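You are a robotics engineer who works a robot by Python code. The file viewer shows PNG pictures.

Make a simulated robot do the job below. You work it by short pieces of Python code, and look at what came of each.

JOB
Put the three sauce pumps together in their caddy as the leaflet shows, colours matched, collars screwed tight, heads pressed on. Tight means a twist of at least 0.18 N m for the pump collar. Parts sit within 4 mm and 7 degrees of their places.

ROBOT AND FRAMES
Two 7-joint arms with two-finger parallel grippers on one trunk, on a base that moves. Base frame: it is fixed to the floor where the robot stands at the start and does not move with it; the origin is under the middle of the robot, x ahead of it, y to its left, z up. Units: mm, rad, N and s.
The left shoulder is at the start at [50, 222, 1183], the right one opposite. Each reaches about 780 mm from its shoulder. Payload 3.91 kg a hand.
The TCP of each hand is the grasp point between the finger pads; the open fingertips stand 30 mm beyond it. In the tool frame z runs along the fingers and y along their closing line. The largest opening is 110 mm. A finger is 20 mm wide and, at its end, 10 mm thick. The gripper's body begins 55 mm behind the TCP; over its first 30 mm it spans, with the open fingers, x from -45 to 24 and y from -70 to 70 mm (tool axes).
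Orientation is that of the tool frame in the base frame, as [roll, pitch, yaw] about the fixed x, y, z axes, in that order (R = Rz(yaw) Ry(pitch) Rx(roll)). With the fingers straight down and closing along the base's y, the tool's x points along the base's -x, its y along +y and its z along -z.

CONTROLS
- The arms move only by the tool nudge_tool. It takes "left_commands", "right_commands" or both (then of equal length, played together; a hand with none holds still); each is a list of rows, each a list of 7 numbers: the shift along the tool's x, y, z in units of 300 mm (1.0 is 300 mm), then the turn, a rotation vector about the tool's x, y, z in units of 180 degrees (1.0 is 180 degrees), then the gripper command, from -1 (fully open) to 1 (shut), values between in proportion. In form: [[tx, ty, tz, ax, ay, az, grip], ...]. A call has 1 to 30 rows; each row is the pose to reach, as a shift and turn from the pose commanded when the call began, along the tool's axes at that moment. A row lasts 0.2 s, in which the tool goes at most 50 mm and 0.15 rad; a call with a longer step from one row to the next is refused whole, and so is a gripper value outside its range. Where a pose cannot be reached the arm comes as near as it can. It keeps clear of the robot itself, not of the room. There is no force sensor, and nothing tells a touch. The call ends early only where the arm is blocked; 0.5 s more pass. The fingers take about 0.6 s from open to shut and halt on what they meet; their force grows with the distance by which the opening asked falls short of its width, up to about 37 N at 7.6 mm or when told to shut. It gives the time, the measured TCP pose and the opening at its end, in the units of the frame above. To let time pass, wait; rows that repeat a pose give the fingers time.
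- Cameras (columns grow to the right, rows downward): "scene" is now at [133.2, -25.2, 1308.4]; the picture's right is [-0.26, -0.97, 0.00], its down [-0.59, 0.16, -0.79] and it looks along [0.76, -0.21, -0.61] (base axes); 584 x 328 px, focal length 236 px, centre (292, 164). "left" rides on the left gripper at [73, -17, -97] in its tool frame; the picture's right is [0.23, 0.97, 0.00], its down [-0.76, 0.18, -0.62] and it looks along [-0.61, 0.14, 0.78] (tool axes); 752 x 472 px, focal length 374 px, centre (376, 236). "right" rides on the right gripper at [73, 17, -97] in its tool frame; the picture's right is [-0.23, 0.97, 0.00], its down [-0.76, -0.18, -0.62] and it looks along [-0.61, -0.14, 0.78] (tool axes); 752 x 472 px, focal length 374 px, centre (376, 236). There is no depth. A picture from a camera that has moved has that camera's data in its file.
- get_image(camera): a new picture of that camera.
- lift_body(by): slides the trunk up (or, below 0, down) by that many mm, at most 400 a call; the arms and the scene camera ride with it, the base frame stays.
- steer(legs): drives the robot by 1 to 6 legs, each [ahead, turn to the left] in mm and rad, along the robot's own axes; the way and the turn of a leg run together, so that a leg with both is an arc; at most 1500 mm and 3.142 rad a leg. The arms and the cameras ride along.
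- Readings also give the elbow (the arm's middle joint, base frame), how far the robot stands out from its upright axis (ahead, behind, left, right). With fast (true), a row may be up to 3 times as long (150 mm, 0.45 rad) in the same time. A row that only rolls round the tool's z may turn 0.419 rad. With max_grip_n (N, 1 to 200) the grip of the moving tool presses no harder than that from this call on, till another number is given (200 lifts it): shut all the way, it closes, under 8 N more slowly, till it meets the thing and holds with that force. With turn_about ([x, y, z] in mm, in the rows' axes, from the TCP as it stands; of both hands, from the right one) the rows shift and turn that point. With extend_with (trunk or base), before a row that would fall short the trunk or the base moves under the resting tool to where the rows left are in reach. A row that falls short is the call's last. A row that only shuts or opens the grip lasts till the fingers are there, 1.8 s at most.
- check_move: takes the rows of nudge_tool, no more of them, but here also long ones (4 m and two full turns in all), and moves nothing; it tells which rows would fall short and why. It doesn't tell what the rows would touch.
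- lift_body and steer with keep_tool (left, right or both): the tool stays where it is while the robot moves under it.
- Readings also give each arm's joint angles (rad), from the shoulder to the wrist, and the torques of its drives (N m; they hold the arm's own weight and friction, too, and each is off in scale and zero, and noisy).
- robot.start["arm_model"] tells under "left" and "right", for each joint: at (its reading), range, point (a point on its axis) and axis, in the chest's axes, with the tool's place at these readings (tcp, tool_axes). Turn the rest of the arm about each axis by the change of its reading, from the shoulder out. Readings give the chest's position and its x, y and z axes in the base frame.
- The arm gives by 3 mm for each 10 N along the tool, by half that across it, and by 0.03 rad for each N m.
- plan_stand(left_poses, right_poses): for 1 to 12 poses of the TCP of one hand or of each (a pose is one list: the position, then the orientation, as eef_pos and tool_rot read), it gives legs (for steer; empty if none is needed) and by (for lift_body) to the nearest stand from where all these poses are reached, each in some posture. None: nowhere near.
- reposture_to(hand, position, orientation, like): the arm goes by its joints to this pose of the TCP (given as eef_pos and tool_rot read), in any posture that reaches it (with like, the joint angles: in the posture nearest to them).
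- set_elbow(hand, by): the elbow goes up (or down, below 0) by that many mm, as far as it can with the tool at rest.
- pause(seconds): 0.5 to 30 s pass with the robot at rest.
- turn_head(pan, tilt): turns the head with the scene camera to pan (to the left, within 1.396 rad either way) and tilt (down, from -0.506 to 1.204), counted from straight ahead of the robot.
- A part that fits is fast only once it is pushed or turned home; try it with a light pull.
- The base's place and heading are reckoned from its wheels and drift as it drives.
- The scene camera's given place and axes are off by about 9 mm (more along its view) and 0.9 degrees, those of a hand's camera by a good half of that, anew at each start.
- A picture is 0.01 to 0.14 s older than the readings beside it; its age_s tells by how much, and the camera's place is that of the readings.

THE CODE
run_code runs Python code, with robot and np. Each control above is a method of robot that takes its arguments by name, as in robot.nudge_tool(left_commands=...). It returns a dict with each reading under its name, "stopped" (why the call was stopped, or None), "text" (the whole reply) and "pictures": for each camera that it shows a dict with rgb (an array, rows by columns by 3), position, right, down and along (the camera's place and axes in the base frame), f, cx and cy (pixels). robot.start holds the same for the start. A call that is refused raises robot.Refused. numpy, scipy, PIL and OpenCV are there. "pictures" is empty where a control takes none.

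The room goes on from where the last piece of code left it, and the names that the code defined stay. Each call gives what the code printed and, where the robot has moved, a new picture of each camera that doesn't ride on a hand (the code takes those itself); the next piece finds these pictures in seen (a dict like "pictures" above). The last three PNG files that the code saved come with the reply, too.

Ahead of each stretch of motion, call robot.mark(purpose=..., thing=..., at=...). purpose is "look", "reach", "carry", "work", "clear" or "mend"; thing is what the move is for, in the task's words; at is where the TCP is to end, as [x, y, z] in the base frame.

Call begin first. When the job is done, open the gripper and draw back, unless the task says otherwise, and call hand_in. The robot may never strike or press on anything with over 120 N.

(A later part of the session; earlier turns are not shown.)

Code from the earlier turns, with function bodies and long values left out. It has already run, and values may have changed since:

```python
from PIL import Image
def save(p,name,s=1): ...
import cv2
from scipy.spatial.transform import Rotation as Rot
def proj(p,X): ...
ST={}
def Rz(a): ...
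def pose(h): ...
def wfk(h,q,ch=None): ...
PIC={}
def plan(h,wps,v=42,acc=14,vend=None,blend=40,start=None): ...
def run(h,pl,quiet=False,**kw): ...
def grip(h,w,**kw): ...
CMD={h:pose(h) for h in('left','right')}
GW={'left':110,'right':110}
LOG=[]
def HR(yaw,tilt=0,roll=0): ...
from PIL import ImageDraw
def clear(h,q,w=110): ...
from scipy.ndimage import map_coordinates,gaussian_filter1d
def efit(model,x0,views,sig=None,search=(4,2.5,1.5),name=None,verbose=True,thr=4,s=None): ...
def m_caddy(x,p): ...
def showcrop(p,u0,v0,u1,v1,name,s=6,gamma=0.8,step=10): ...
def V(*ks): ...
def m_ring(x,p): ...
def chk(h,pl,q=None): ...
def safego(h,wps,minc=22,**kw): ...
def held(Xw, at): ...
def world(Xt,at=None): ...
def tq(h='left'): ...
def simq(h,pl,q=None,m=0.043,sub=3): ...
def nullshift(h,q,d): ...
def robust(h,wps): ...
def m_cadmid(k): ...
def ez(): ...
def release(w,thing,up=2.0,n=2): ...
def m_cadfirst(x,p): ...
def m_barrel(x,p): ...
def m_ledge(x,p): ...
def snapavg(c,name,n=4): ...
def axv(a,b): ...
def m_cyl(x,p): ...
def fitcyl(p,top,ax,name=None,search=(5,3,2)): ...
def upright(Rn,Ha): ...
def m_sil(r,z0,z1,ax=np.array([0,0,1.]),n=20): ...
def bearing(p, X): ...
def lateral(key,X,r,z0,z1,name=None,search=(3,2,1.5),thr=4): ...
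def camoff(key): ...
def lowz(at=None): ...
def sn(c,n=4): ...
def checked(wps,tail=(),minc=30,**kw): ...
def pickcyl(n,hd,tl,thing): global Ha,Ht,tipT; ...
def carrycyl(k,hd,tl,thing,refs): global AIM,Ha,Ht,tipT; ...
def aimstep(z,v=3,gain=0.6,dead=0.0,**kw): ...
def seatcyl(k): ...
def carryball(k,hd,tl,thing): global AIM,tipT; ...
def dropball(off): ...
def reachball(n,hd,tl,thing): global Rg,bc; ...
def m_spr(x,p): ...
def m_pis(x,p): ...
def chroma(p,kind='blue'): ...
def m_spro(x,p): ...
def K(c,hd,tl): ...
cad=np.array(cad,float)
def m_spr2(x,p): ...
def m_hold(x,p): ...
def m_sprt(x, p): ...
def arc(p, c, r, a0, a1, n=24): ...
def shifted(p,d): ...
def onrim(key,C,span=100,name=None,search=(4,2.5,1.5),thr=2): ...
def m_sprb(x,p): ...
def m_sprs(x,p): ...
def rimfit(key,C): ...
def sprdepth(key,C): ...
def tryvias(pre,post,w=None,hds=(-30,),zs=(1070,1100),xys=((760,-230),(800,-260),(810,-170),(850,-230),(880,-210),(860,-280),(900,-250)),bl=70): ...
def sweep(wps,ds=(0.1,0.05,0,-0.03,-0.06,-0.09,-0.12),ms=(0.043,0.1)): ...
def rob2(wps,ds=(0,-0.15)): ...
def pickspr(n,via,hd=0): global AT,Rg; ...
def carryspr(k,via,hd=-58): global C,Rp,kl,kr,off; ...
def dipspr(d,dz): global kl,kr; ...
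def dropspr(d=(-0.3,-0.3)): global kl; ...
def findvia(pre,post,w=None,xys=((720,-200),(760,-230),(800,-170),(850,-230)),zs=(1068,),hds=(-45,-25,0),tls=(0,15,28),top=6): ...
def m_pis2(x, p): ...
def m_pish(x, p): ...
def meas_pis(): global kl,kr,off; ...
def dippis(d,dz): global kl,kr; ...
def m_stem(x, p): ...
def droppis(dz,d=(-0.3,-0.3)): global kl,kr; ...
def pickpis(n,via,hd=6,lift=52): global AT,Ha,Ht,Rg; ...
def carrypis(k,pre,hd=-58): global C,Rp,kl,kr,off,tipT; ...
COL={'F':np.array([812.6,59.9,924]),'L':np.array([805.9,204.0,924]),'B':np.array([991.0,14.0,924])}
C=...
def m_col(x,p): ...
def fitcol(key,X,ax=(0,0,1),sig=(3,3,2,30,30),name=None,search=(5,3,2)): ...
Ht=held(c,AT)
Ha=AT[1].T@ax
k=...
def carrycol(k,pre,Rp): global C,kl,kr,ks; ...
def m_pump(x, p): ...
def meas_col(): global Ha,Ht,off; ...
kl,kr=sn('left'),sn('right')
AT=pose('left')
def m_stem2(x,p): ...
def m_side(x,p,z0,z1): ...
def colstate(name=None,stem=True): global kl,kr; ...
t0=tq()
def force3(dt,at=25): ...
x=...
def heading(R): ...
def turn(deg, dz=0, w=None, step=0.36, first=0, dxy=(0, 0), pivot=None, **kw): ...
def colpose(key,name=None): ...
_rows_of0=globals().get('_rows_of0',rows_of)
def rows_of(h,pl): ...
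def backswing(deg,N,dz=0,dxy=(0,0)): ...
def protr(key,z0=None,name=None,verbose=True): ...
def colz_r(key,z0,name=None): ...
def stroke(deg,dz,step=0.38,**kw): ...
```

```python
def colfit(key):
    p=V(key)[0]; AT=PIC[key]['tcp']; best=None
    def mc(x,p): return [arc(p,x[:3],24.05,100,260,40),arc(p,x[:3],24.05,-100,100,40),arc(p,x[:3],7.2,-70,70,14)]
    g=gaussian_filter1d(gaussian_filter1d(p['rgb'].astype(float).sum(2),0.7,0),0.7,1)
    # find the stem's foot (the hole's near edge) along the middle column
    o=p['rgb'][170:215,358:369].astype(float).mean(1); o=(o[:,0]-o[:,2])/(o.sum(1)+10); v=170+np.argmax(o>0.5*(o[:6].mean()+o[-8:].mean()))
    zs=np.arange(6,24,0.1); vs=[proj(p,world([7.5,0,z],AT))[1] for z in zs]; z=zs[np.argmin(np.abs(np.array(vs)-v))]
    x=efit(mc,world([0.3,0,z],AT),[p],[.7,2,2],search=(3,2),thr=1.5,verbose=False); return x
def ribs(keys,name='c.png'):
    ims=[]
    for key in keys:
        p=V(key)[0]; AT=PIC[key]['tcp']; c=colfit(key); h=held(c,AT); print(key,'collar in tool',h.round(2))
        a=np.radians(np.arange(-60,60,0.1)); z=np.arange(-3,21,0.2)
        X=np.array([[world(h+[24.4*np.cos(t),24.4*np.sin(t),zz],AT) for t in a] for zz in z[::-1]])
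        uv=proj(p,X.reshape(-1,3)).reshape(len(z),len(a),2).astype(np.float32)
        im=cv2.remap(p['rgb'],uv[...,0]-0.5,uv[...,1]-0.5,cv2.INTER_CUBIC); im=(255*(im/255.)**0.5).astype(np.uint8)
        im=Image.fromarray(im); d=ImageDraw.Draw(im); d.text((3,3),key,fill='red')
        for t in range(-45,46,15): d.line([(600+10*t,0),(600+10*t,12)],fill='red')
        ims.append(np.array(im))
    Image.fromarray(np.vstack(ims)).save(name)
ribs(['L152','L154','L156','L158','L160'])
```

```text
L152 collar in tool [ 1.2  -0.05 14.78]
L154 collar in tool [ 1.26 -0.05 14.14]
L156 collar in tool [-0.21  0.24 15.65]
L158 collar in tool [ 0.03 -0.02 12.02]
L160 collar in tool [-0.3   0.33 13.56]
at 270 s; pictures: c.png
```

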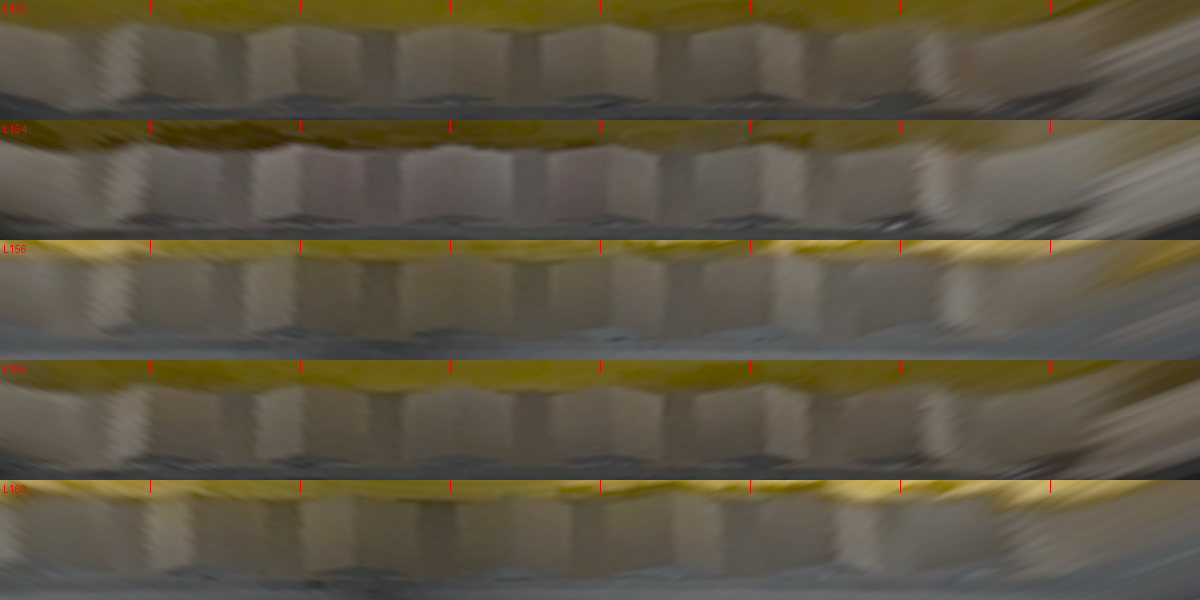

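```python
backswing(255,3.5,dz=1.5)
h=colstate('a.png'); k0=kl; z0=colz_r(kr,1022.5); print('collar z',z0,'w',ST['left_grip_width'])
stroke(255,-2.6)
h=colstate('a.png'); print('force',force3(tq()-t0),'w',ST['left_grip_width']); colpose(kl); print(colz_r(kr,1020.5,name='b.png'))
ribs([k0,kl])
```

```text
rows 13 clear arm/hand [54 45] ik err 0.0 q end [-0.2   2.19 -0.17  2.31 -1.31  0.89  2.24] elbow [ 658.   21. 1404.]
left t 274.7 at [ 605.4 -201.1 1035.6] err [ 0.5 -0.1 -2.1] rot [-2.6 -6.3  4.9] w 48.9 elbow [658.7, 18.9, 1408.2] q [-0.213, 2.204, -0.161, 2.307, -1.312, 0.881, 2.253] stopped None
L162 R163 cmd z 1037.7 err [ 0.5 -0.1 -2.1] roll err -5 stem top in tool [ -0.8    0.73 -24.07] tq [ 5.32  7.05  3.6  -1.51 -0.1   0.    0.03]
collar z [  -0.28 1022.36] w 48.9
rows 13 clear arm/hand [53 46] ik err 0.0 q end [-0.12  1.87 -0.09  2.31 -1.49  1.22 -2.14] elbow [ 690.   57. 1323.]
left t 277.9 at [ 604.7 -200.8 1033.3] err [-0.2  0.2 -1.8] rot [-3.4 -5.6  2.3] w 48.5 elbow [689.5, 56.1, 1322.7] q [-0.136, 1.869, -0.077, 2.307, -1.496, 1.211, -2.131] stopped None
L164 R165 cmd z 1035.1 err [-0.2  0.2 -1.8] roll err -2 stem top in tool [  0.62   1.14 -27.3 ] tq [ 4.29  7.77  3.58 -0.65  0.01  0.18 -0.09]
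force (array([ 0.7, -1.4, -0.1]), array([-1.24,  0.13,  0.52,  0.28, -0.06,  0.02, -0.16])) w 48.5
L164 caddy seen at [ 0.32  1.11 -2.72  0.02] collar top - rim [ 0.17 -0.05  4.27]
[   0.64 1020.2 ]
L162 collar in tool [-0.39 -0.03 13.8 ]
L164 collar in tool [ 1.08  0.26 14.48]
at 278 s; pictures: scene, a.png, b.png, c.png
```

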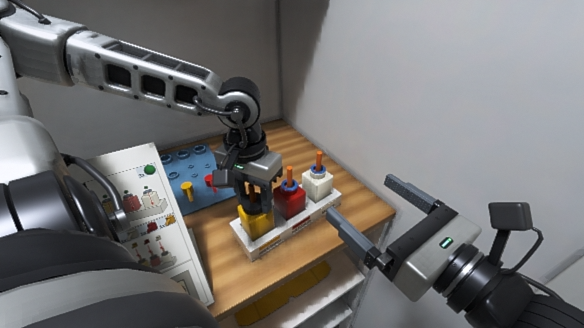

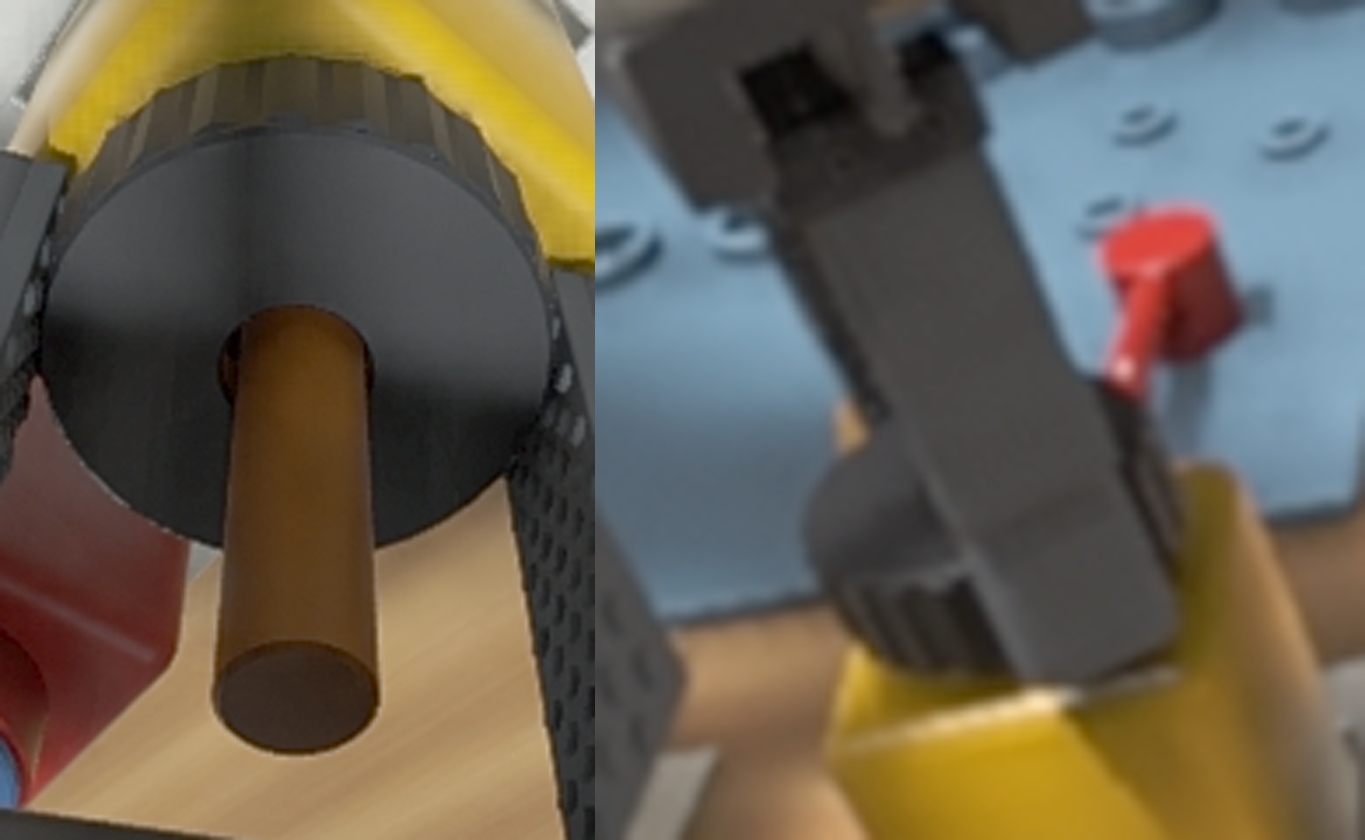

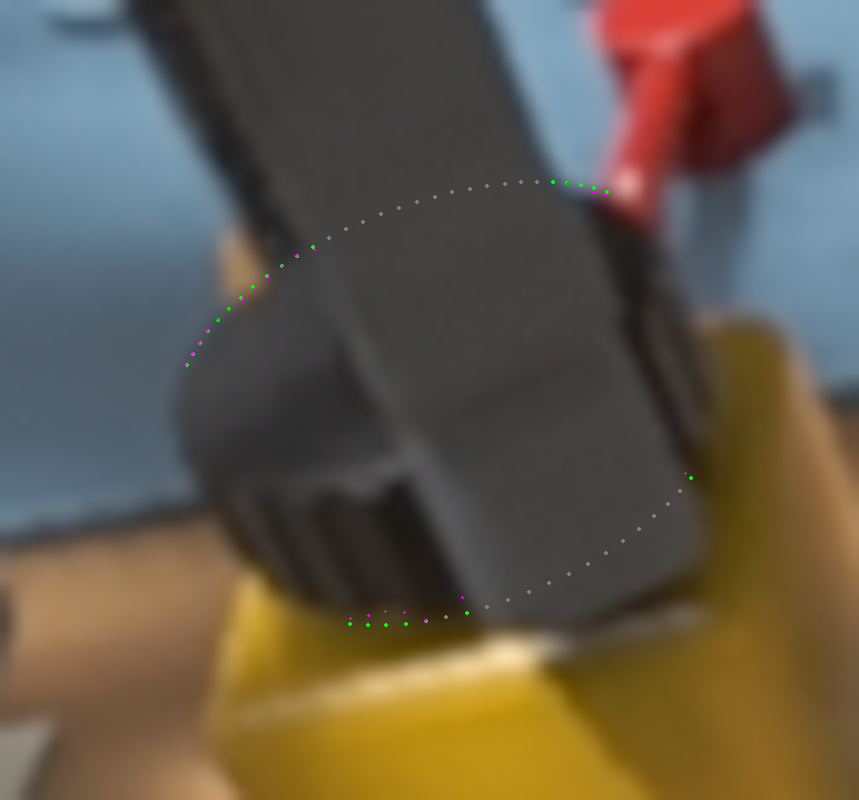

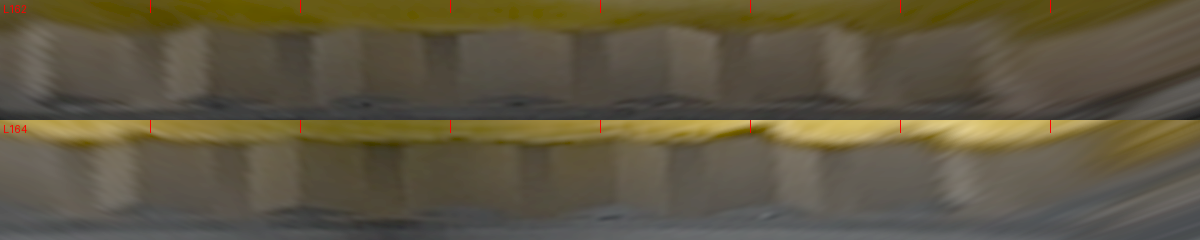

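```python
for i in range(6):
    r=robot.get_image(camera='left'); print(r.get('time'),r.get('left_joint torques'),r.get('left_joint angles'),r.get('left_grip_width'))
print(r.keys())
T7=np.array([l[4][6] for l in LOG if l[0]=='left']); print(len(T7),T7[:-9].mean(),T7[:-9].std(),T7[-12:])
```

```text
None None None None
None None None None
None None None None
None None None None
None None None None
None None None None
dict_keys(['stopped', 'text', 'taken', 'pictures'])
124 0.02565217391304348 0.03299882566507636 [ 0.05 -0.03 -0.01 -0.01  0.07  0.03 -0.03 -0.01 -0.01  0.08  0.03 -0.09]
at 278 s; pictures: none, as the robot has not moved
```

```python
Z7=0.026
def cadnow():
    x=efit(m_caddy,cad,V(kr),[5,5,.01,3,.01,.01,.01,.01],search=(5,2.5,1.5),verbose=False); return (x[:4]-cad[:4]).round(2)
def tighten(deg,N=None,dz=None):
    global kl,kr
    P,R=CMD['left']; k0=kl; kw={} if N is None else dict(max_grip_n=N)
    rows=([(P,R,0)] if N else [])+turn(deg,dz=-deg/360*4*0.5 if dz is None else dz,step=0.08)
    run('left',rows,**kw); kl,kr=sn('left'),sn('right'); AT=pose('left')
    print('twist %.2f'%(Z7-tq()[6]),'roll err %.0f mrad'%(Rot.from_matrix(CMD['left'][1].T@AT[1]).as_rotvec()[2]*1000),'heading %.0f'%heading(AT[1]),'caddy',cadnow(),'w',ST['left_grip_width']); ribs([k0,kl])
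print(cadnow())
tighten(12,N=10); save(PIC[kr],'right.png',1.5)
```

```text
[ 1.16 -0.86  0.    0.18]
left t 279.5 at [ 604.4 -200.7 1033.2] err [-0.5  0.3 -1.8] rot [-4.4 -2.5  4.8] w 48.6 elbow [691.6, 57.7, 1322.4] q [-0.141, 1.868, -0.077, 2.306, -1.497, 1.21, -2.335] stopped None
twist 0.31 roll err -5 mrad heading 113 caddy [ 0.47 -0.95 -0.    0.  ] w 48.6
L164 collar in tool [ 1.08  0.26 14.48]
L166 collar in tool [ 0.32  0.25 14.64]
at 280 s; pictures: scene, c.png, right.png
```

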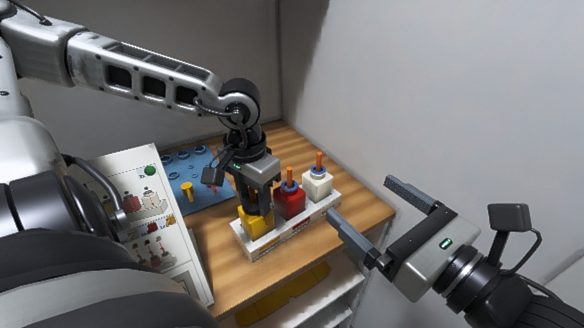

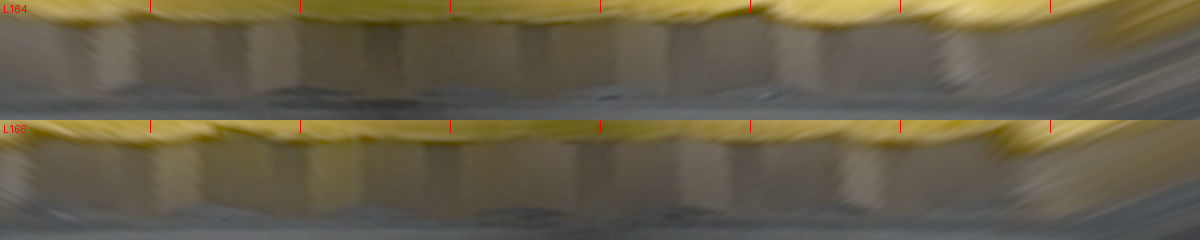

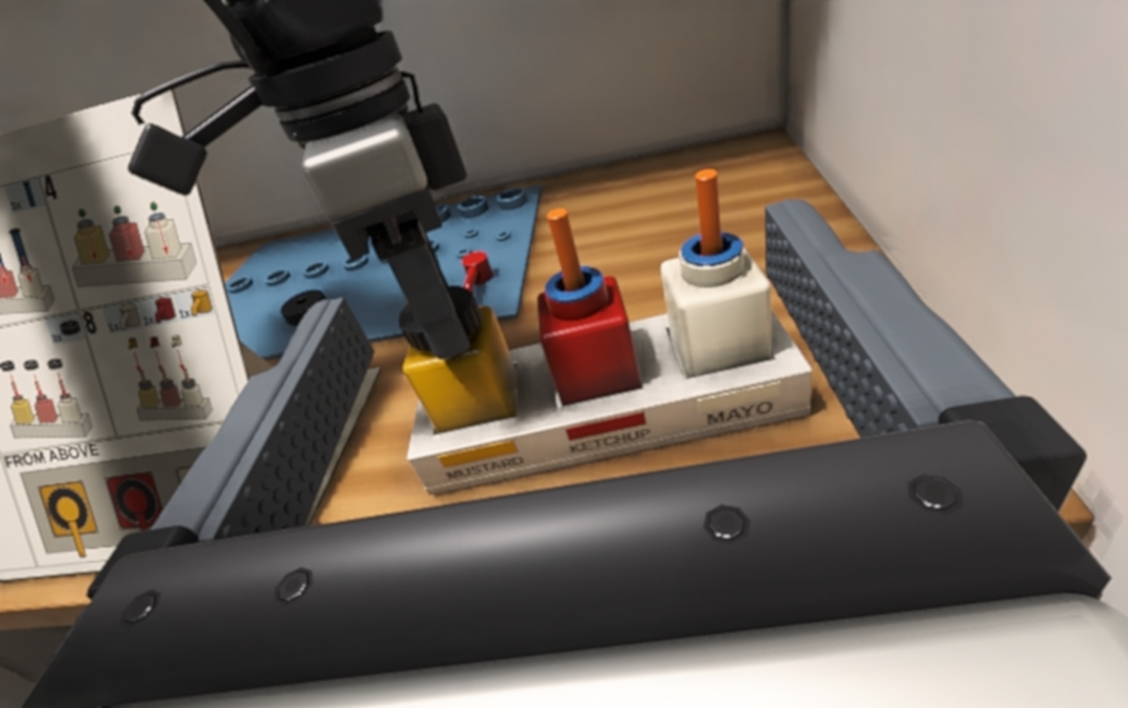

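```python
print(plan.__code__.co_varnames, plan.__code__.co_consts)
def unwind(to_hd,lift,w=60,step=0.41):
    P,R=CMD['left']; a=np.radians((to_hd-heading(R))%360); n=int(np.ceil(a/step))+1
    s=np.ones(n); s[0]=0.5; s[-1]=0.5; s=np.cumsum(s)/s.sum(); u=np.arange(1,n+1)/n
    return [(P,R,w)]+[(P+[0,0,lift*(0.6*t+0.4*t*t)],Rz(a*x)@R,w) for x,t in zip(s,u)]
def plan_from(row,wps,**kw):
    old=CMD['left'],GW['left']; CMD['left']=(row[0],row[1]); GW['left']=row[2]
    try: return plan('left',wps,**kw)
    finally: CMD['left'],GW['left']=old
def rob_rows(pl,ds=(0,-0.12)):
    q0=np.array(ST['left_joint angles']); out=[]
    for d in ds:
        qs=simq('left',pl,nullshift('left',q0,d),0.043,3); cl=np.array([clear('left',x,p[2])[:2] for x,p in zip(qs,pl)])
        out.append((cl.min(0).tolist(),round(max(np.linalg.norm(wfk('left',x)[0]-p[0]) for x,p in zip(qs,pl)),1),qs[-1].round(2).tolist()))
    return out
Rg=HR(0,0); G=np.r_[COL['F'][:2],939.6]-[-0.7,0,-1.2]
u=unwind(-45,68)
for v,hd in (([760,-200,1095],-30),([800,-170,1090],-25),([850,-150,1085],-20)):
    pl=u+plan_from(u[-1],[(v,HR(hd,0),62,70),(G+[4,-14,85],Rg,64,30),(G+[0,0,28],Rg,64),(G,Rg,60)]); print(v,len(pl),rob_rows(pl))
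```

```text
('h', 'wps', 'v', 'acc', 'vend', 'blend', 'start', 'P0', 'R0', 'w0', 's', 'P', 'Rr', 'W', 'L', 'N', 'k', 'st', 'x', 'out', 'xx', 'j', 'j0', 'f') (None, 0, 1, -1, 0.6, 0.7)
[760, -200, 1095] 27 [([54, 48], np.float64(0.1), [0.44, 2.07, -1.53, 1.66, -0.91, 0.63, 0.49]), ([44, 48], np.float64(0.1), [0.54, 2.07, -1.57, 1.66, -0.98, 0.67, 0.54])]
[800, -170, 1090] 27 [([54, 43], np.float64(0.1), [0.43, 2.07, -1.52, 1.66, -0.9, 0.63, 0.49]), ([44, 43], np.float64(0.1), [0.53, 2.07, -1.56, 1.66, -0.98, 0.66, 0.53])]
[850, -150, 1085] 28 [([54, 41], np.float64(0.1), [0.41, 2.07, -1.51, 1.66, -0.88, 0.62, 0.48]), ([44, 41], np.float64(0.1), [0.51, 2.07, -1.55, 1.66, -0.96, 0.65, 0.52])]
at 280 s; pictures: none, as the robot has not moved
```

```python
def dorows(pl,minc=30,**kw):
    rr=rob_rows(pl); print(len(pl),rr); assert min(min(r[0]) for r in rr)>minc and rr[0][1]<1.5
    k=max(1,int(np.ceil(len(pl)/29))); sub=pl[::k]+[pl[-1]]
    t=robot.check_move(left_commands=[[float(x) for x in r] for r in rows_of('left',sub[:30])])['text']; print(t); assert 'fall short' not in t
    r=run('left',pl,**kw); print('   clear now',clear('left',ST['left_joint angles'],GW['left'])[:2]); return r
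robot.mark(purpose='reach',thing='pump collar',at=G.tolist())
pl=u+plan_from(u[-1],[([760,-200,1095],HR(-30,0),62,70),(G+[4,-14,85],Rg,64,30),(G+[0,0,28],Rg,64)])
dorows(pl,max_grip_n=16)
k=sn('left'); kr=sn('right'); save(PIC[k],'left.png',1.5); save(PIC[kr],'right.png',2); print(k,kr)
x=efit(m_ring,[*COL['F'],24.05,7.1],V(k),[4,4,.3,.1,.1],search=(8,4,2),thr=2); print('in hand',held(x[:3],pose('left')))
print('mustard collar',colz_r(kr,1020.2,name='b.png'))
```

```text
26 [([54, 48], np.float64(0.1), [0.45, 2.14, -1.49, 1.69, -0.89, 0.69, 0.48]), ([44, 48], np.float64(0.1), [0.54, 2.14, -1.52, 1.69, -0.97, 0.73, 0.53])]
every row is in reach
Traceback (most recent call last):
  File "code157", line 8, in <module>
    dorows(pl,max_grip_n=16)
    ~~~~~~^^^^^^^^^^^^^^^^^^
  File "code157", line 5, in dorows
    r=run('left',pl,**kw); print('   clear now',clear('left',ST['left_joint angles'],GW['left'])[:2]); return r
Refused: row 2 steps farther than a row can; nothing moved
at 280 s; pictures: scene
```

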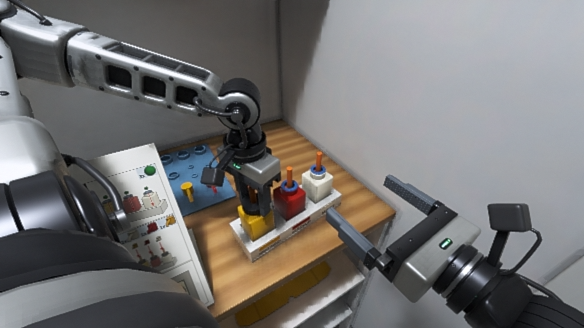

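```python
def unwind(to_hd,w=60,step=0.41):
    P,R=CMD['left']; a=np.radians((to_hd-heading(R))%360); n=int(np.ceil(a/step+0.5))
    s=np.ones(n); s[0]=0.5; s=np.cumsum(s)/s.sum()
    return [(P,R,w)]+[(P,Rz(a*x)@R,w) for x in s]
P,R=CMD['left']; u=unwind(-112)
pl=u+plan_from(u[-1],[(P+[0,0,72],HR(-85),60,14),([760,-200,1097],HR(-45,0),62,70),(G+[4,-14,85],Rg,64,30),(G+[0,0,28],Rg,64)])
print(np.round([[*p[0],heading(p[1])] for p in pl]).astype(int).tolist())
dorows(pl,max_grip_n=16)
k=sn('left'); kr=sn('right'); save(PIC[k],'left.png',1.5); save(PIC[kr],'right.png',2); print(k,kr)
x=efit(m_ring,[*COL['F'],24.05,7.1],V(k),[4,4,.3,.1,.1],search=(8,4,2),thr=2); print('in hand',held(x[:3],pose('left')))
print('mustard collar',colz_r(kr,1020.2,name='b.png'))
```

```text
[[605, -201, 1035, 113], [605, -201, 1035, 123], [605, -201, 1035, 144], [605, -201, 1035, 165], [605, -201, 1035, -174], [605, -201, 1035, -154], [605, -201, 1035, -133], [605, -201, 1035, -112], [605, -201, 1040, -110], [605, -201, 1051, -106], [605, -201, 1068, -100], [605, -201, 1087, -92], [607, -201, 1105, -85], [633, -201, 1105, -78], [661, -201, 1103, -71], [689, -200, 1102, -63], [717, -200, 1100, -56], [741, -192, 1096, -49], [760, -173, 1090, -42], [773, -142, 1080, -34], [783, -103, 1069, -27], [792, -64, 1058, -20], [801, -24, 1046, -13], [810, 15, 1035, -6], [815, 43, 1018, -1], [815, 54, 994, 0], [814, 58, 977, 0], [813, 60, 969, 0]]
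28 [([54, 45], np.float64(0.1), [0.49, 2.14, -1.5, 1.69, -0.93, 0.7, 0.5]), ([44, 45], np.float64(0.1), [0.57, 2.14, -1.53, 1.69, -0.99, 0.74, 0.54])]
every row is in reach
left t 285.7 at [811.8  59.5 968.5] err [-1.5 -0.4 -0.3] rot [ 0.6 -9.   2. ] w 63.6 elbow [631.9, 137.7, 1371.9] q [0.475, 2.152, -1.501, 1.712, -0.93, 0.682, 0.515] stopped None
   clear now (70, 151)
L168 R169
fit [812.05  59.05 924.19  24.12   7.25] sd [0.14 0.05 0.27 0.06 0.05] n [49] med px 0.24
in hand [-0.146  0.48  44.311]
mustard collar [  -0.2  1019.44]
at 286 s; pictures: scene, left.png, right.png, b.png
```

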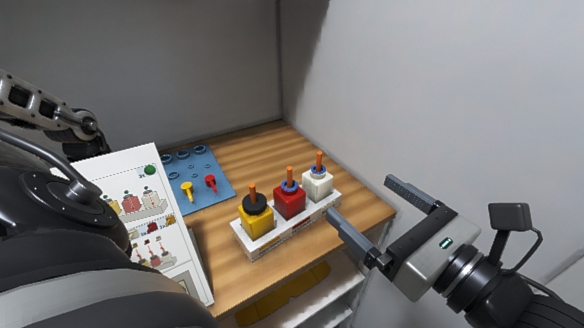

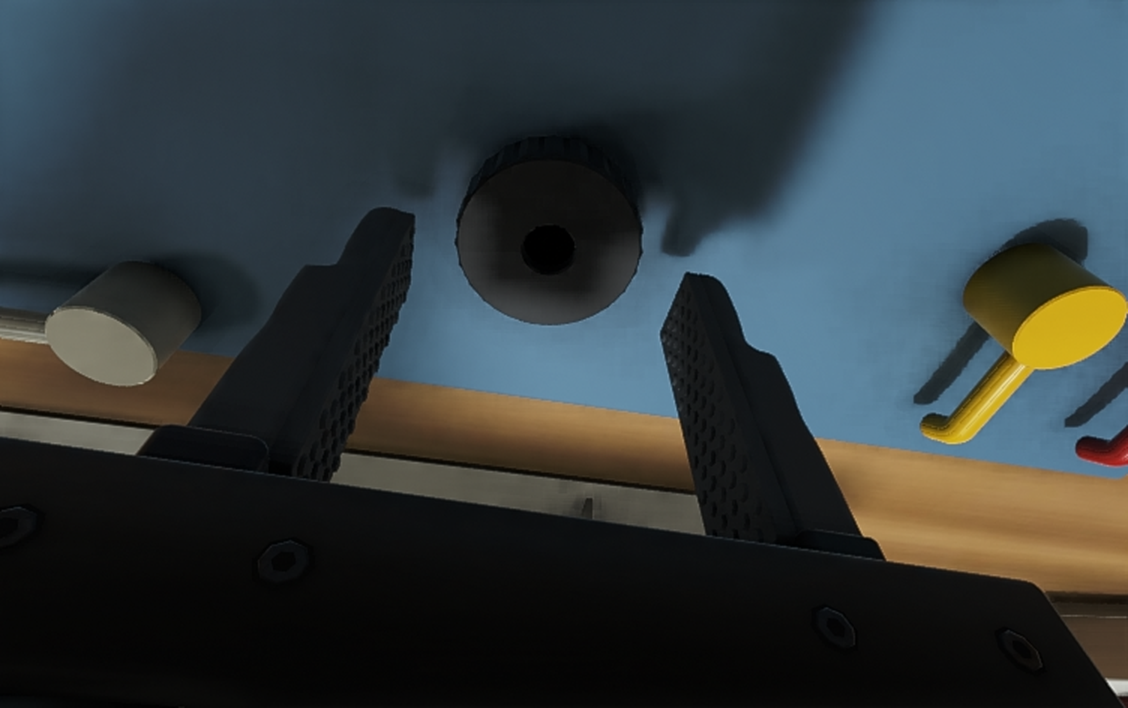

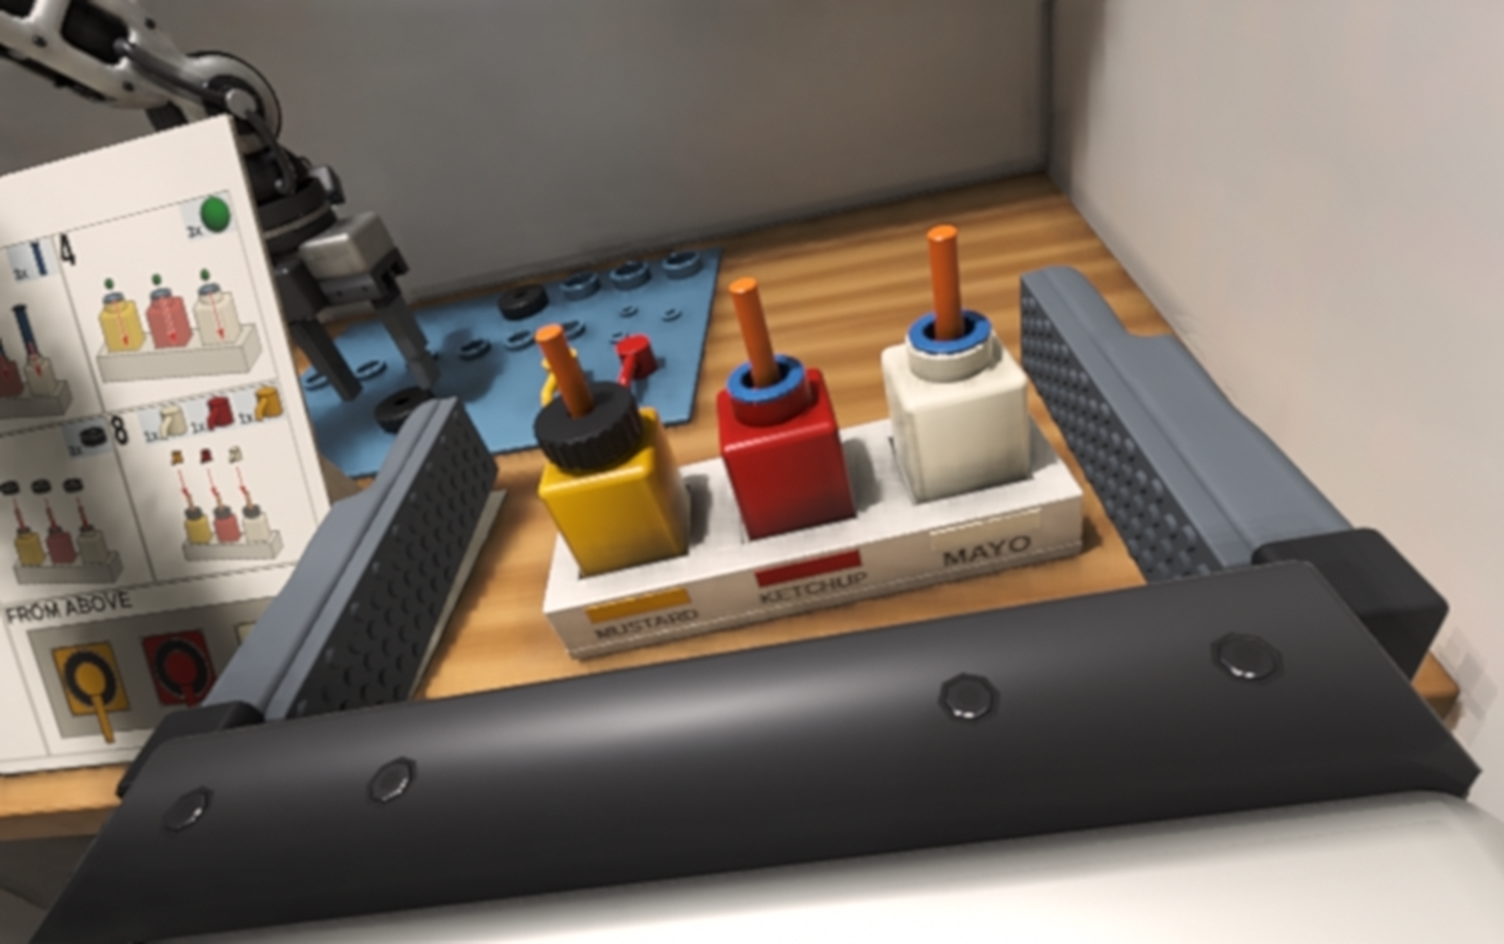

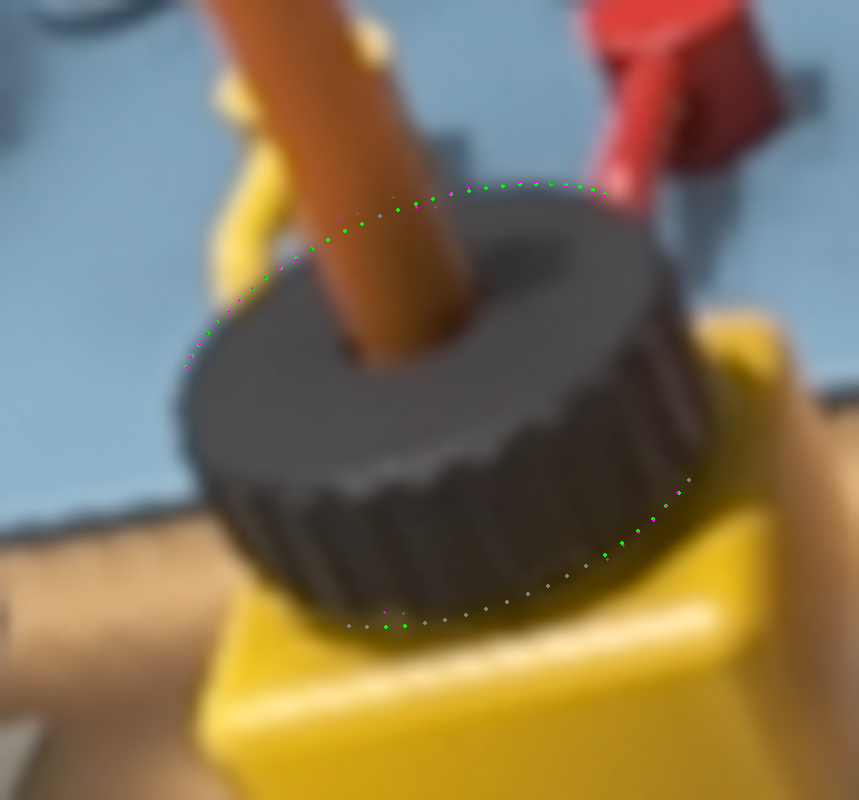

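```python
def takecol(x,Rg,zt=15.6):
    global Ht,Ha,AT
    h=held(x[:3],pose('left')); P,R=CMD['left']; G=P+R@(h-[0,0,zt])*[0.8,0.8,1]+[0,0,0.3]
    safego('left',[(G+[0,0,10],Rg,62),(G,Rg,60)],v=14,acc=10,vend=4,blend=6)
    k=sn('left'); c,ax=fitcol(k,x[:3],sig=(3,3,1,2,2)); h=held(c,pose('left')); print('in hand',h,'finger',lowz()); assert abs(h[0])<2 and abs(h[1])<2
    grip('left',0,max_grip_n=16); k=sn('left'); AT=pose('left'); print(k)
    c,ax=fitcol(k,c,sig=(3,3,1,10,10)); Ht=held(c,AT); Ha=AT[1].T@ax; print(Ht,Ha)
takecol(x,Rg)
P,R=CMD['left']
carrycol(0,[(P+[0,0,42],R,None,18),([800,-190,1118],HR(5,0),None,70)],HR(20))
meas_col()
```

```text
rows 4 clear arm/hand [ 62 154] ik err 0.1 q end [ 0.47  2.08 -1.54  1.67 -0.94  0.64  0.51] elbow [ 647.  135. 1354.]
left t 286.8 at [812.1  59.4 940.1] err [-1.1 -0.1 -0.3] rot [ 0.6 -9.   2. ] w 59.9 elbow [647.9, 131.8, 1356.2] q [0.461, 2.079, -1.532, 1.679, -0.941, 0.621, 0.525] stopped None
   clear now (61, 165) chest z 1241.3
fit [812.06  60.29 924.12  -1.55  -0.48] sd [0.08 0.04 0.15 1.88 1.84] n [68] med px 0.35
in hand [-0.183 -0.878 15.976] finger 910.0050540824545
left t 287.8 at [812.   59.5 939.9] err [-1.2 -0.  -0.5] rot [ 0.6 -9.   2. ] w 48.6 elbow [647.9, 131.8, 1356.2] q [0.461, 2.079, -1.534, 1.681, -0.942, 0.621, 0.525] stopped None
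L171
fit [812.34  59.34 924.41  -8.85  -2.15] sd [0.18 0.05 0.3  5.64 4.34] n [53] med px 0.22
[ 0.201  0.171 15.497] [ 0.     0.002 -1.   ]
(63, 87, 0.1, 18, 0.18, array([-0.57 ,  2.523,  0.042,  2.005, -0.902,  0.709,  2.022]))
every row is in reach
rows 20 clear arm/hand [64 86] ik err 0.1 q end [-0.42  2.52  0.05  2.   -0.81  0.85  1.96] elbow [ 611.  -62. 1455.]
left t 292.1 at [ 617.9 -288.2 1085.5] err [ 0.7  0.1 -1.1] rot [ 1.9 -3.6  0.9] w 48.1 elbow [646.7, -42.5, 1419.2] q [-0.456, 2.334, 0.199, 2.0, -1.03, 1.011, 2.115] stopped None
   clear now (160, 145) chest z 1241.2
L172 R173 S174
fit [ 619.06 -287.66 1070.85    5.53    3.28] sd [0.15 0.08 0.26 5.26 4.7 ] n [51] med px 0.29
in hand [ 1.216 -0.106 14.654] [ 0.01  -0.002 -1.   ]
fit [ 619.79 -286.93 1018.2 ] sd [0.1  0.07 0.21] n [44] med px 0.23
hole - stem top [-0.727 -0.728  6.255] (nominal [1.323 1.181 8.151] )
right: stem -0.8120740874801244 5.549342897206748 [-0.211  0.977]
fit [  -2.03 1069.79] sd [0.1 0.1] n [52] med px 0.35
right: collar-stem lateral -0.34618239020422004 left cam says -0.5577440050220137
at 292 s; pictures: scene, right.png, a.png, b.png
```

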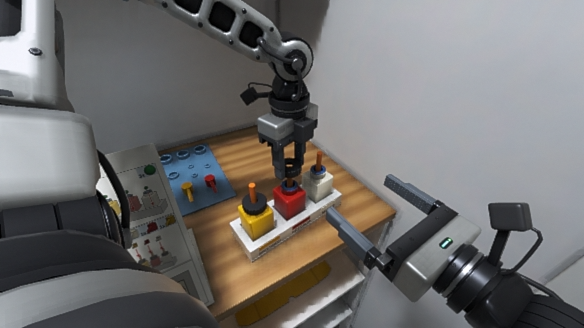

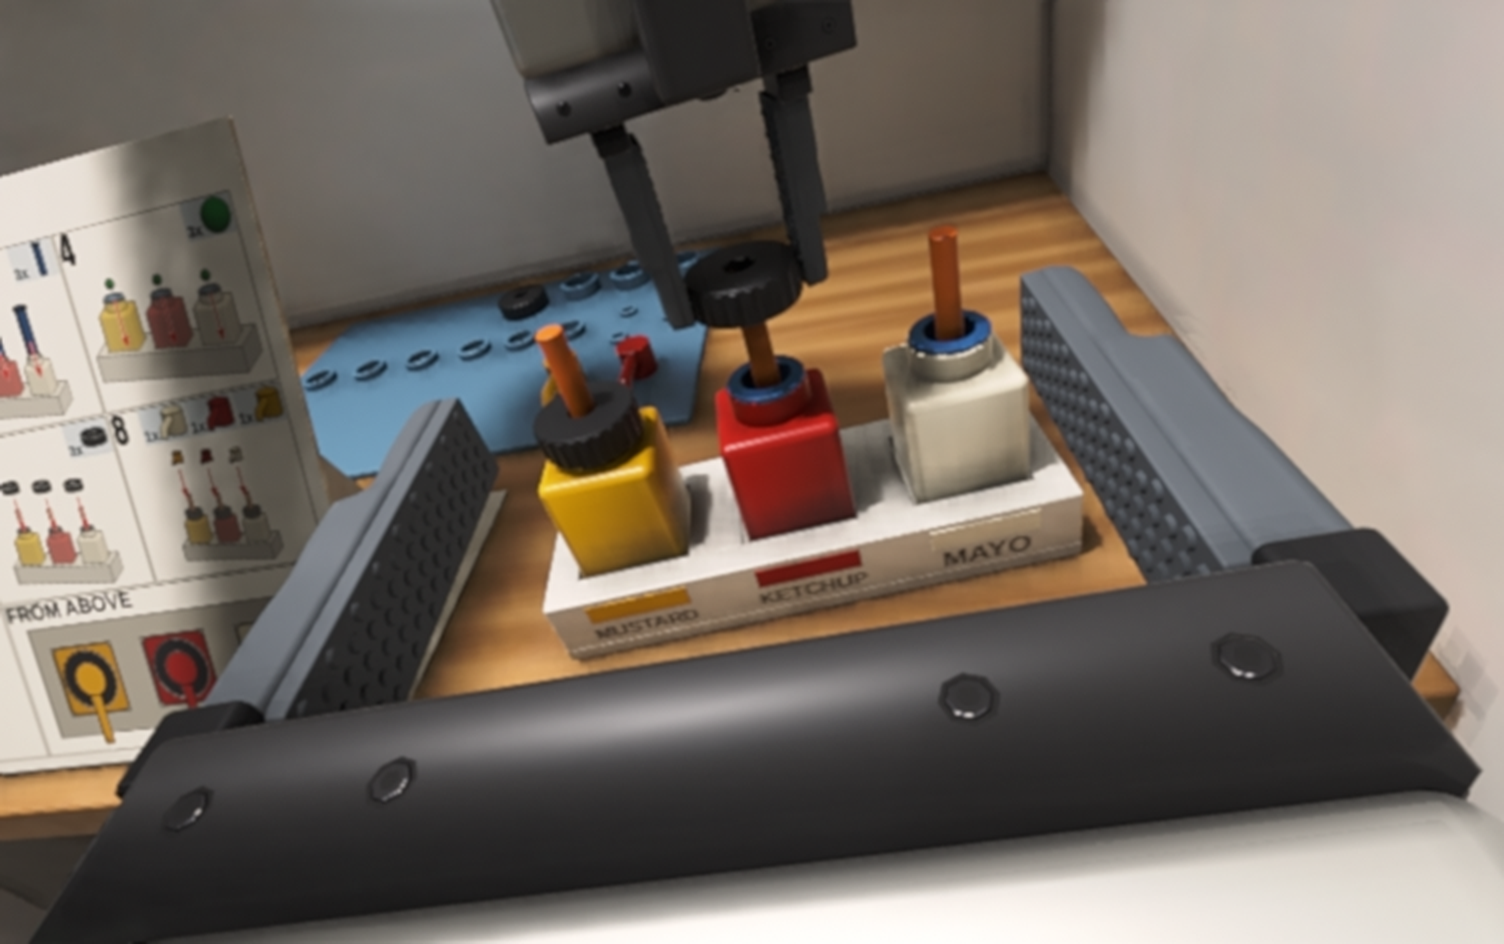

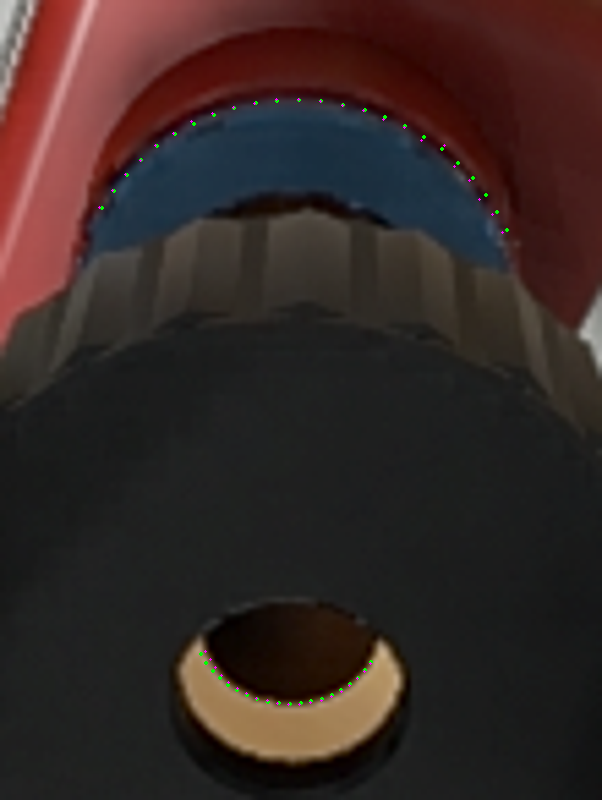

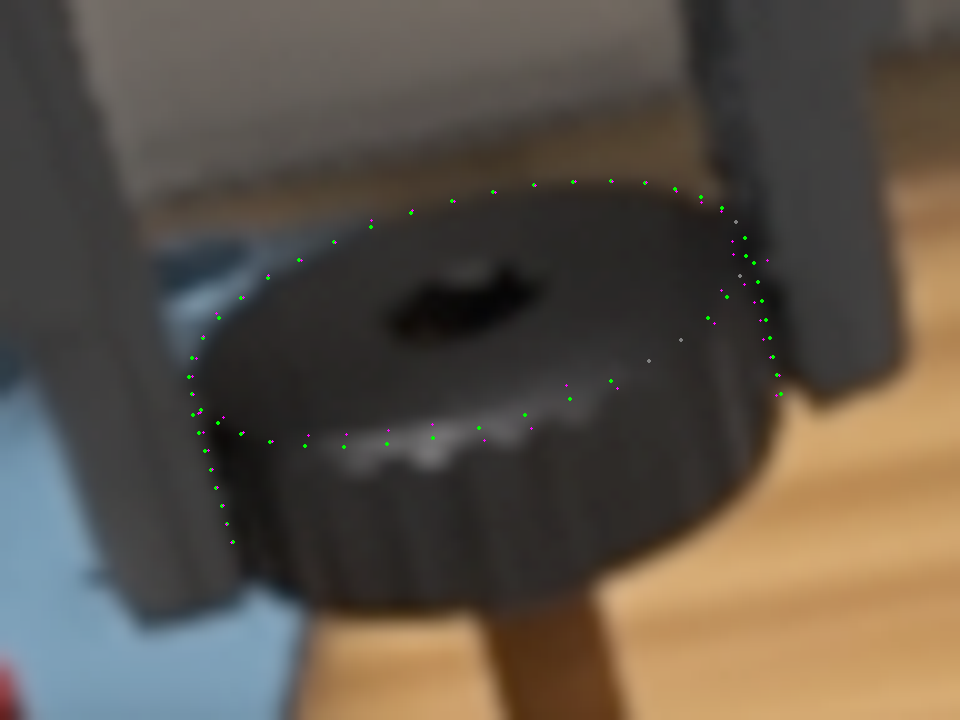

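```python
def orange_at(key,X):
    p=V(key)[0]; u,v=proj(p,X).round().astype(int); a=p['rgb'][v-2:v+3,u-2:u+3].astype(float).mean((0,1)); return (a[0]-a[2])/(a.sum()+10)
def threadcol(d):
    global t0
    P,R=CMD['left']; d=np.array([*d,0]); w=GW['left']
    run('left',[(P+d+[0,0,-z],R,w) for z in (1.5,4,7,11,17,23)])
    k=sn('left'); o=orange_at(k,world(Ht)+[0,0,13]); print('stem through',o); showcrop(PIC[k],280,90,450,330,'c.png',s=3,gamma=0.6); assert o>0.15
    t0=tq(); P,R=CMD['left']; z0=P[2]
    run('left',[(np.r_[P[:2],z],R,w) for z in (z0-4,z0-9,1051,1048,1045.7,1044,1042.6)])
    h=colstate('a.png'); print('force',force3(tq()-t0)); print('collar z',colz_r(kr,1028.3,name='b.png'))
threadcol([0.7,0.5])
```

```text
left t 293.8 at [ 618.1 -287.  1061.2] err [ 0.2  0.8 -2.4] rot [ 1.9 -3.6  0.9] w 48.1 elbow [651.4, -51.4, 1413.7] q [-0.515, 2.335, 0.185, 2.005, -1.068, 0.944, 2.133] stopped None
stem through 0.3638718031725477
left t 295.6 at [ 617.6 -287.4 1043.3] err [-0.3  0.4  0.7] rot [ 4.5 -4.7  0.9] w 48.6 elbow [650.9, -61.3, 1407.7] q [-0.571, 2.346, 0.18, 2.004, -1.096, 0.892, 2.152] stopped None
L176 R177 cmd z 1042.6 err [-0.3  0.4  0.7] roll err -1 stem top in tool [  0.7    1.03 -18.19] tq [ 6.79  4.72  2.83 -2.61 -0.28 -0.3  -0.03]
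force (array([-1. ,  1.7,  7.6]), array([ 0.01, -0.93,  0.05, -0.18,  0.03,  0.01, -0.03]))
collar z [   0.41 1028.45]
at 296 s; pictures: scene, c.png, a.png, b.png
```

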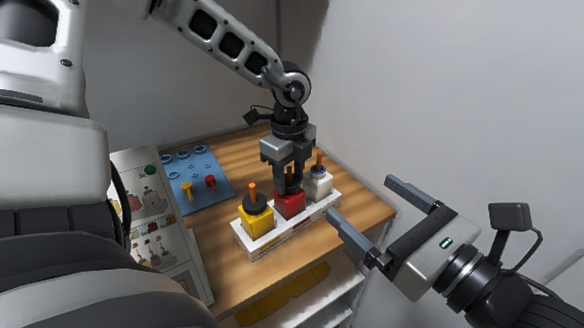

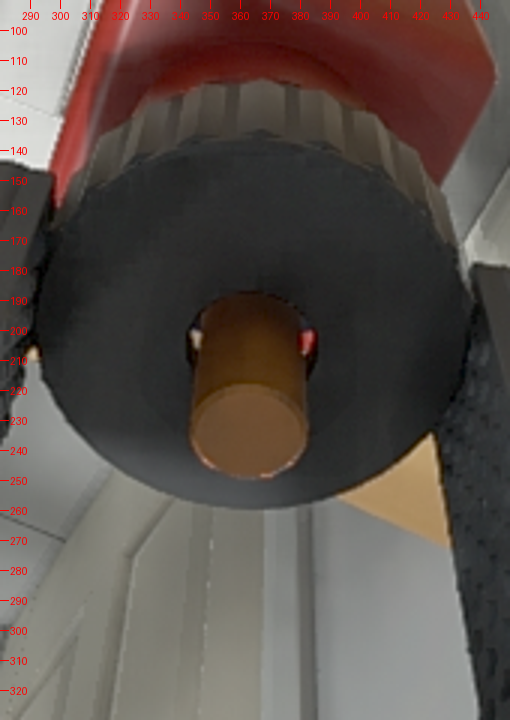

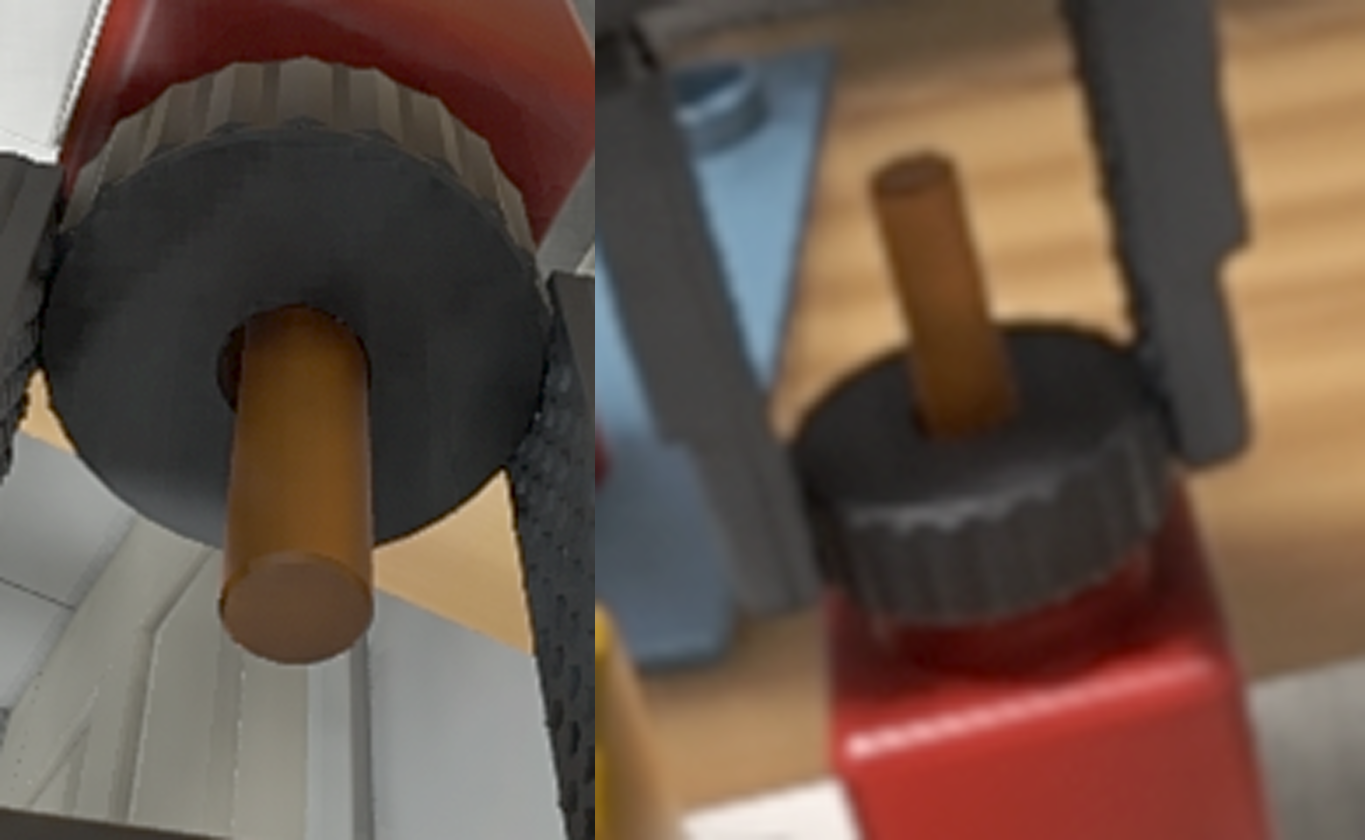

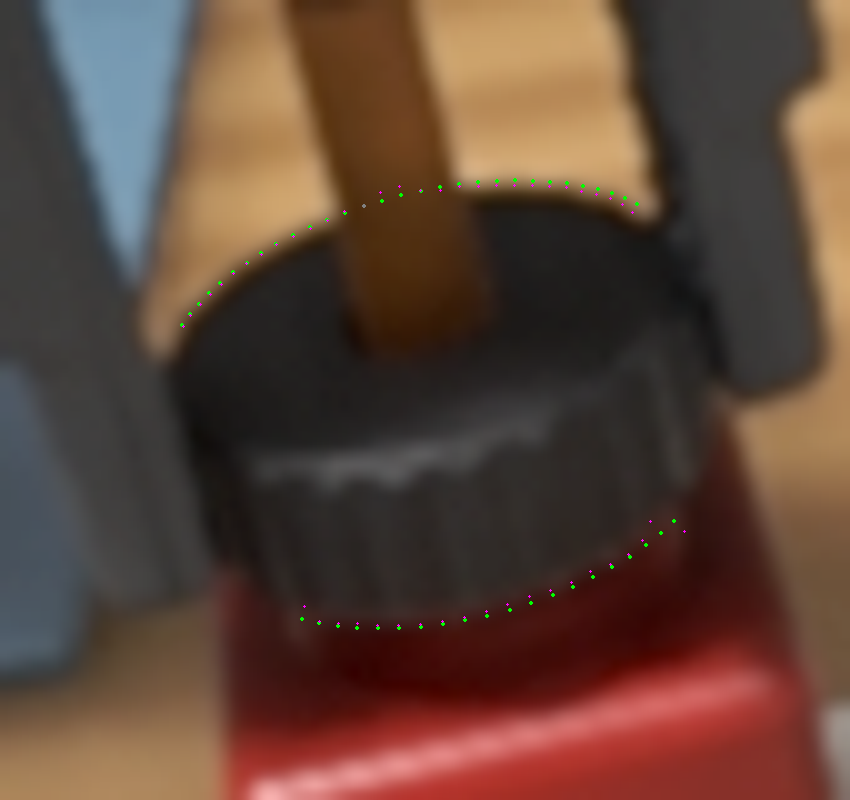

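```python
robot.mark(purpose='work',thing='pump collar',at=[*CMD['left'][0][:2],1035.])
def stroke(deg,dz,step=0.38,dxy=(0,0),**kw):
    rows=turn(deg,dz=dz,step=step,dxy=dxy); c,er,q=chk('left',rows); assert c>30 and er<1
    t=robot.check_move(left_commands=[[float(x) for x in r] for r in rows_of('left',rows)])['text']; assert 'fall short' not in t, t
    run('left',rows,**kw)
stroke(255,-2.4,dxy=(0,-0.5))
h=colstate('a.png'); print('force',force3(tq()-t0),'twist',Z7-tq()[6],'caddy',cadnow()); print(colz_r(kr,1025.5,name='b.png'))
```

```text
rows 13 clear arm/hand [ 92 132] ik err 0.0 q end [-0.79  2.03  0.58  2.   -1.37  1.2  -2.17] elbow [ 694.  -28. 1330.]
left t 298.6 at [ 618.  -289.2 1040.4] err [ 0.1 -0.9  0.2] rot [ 0.4 -4.1  5.3] w 48.5 elbow [692.6, -29.9, 1337.9] q [-0.759, 2.054, 0.543, 2.005, -1.363, 1.189, -2.168] stopped None
L178 R179 cmd z 1040.2 err [ 0.1 -0.9  0.2] roll err -5 stem top in tool [ -0.86   0.01 -20.88] tq [ 7.97  5.09  4.41 -0.76 -0.14 -0.22 -0.05]
force (array([1.4, 0.7, 1.9]), array([-0.33, -1.09,  0.61,  1.36, -0.26,  0.02, -0.05])) twist 0.076 caddy [ 0.93 -1.14  0.   -0.08]
[   0.92 1025.95]
at 299 s; pictures: scene, a.png, b.png
```

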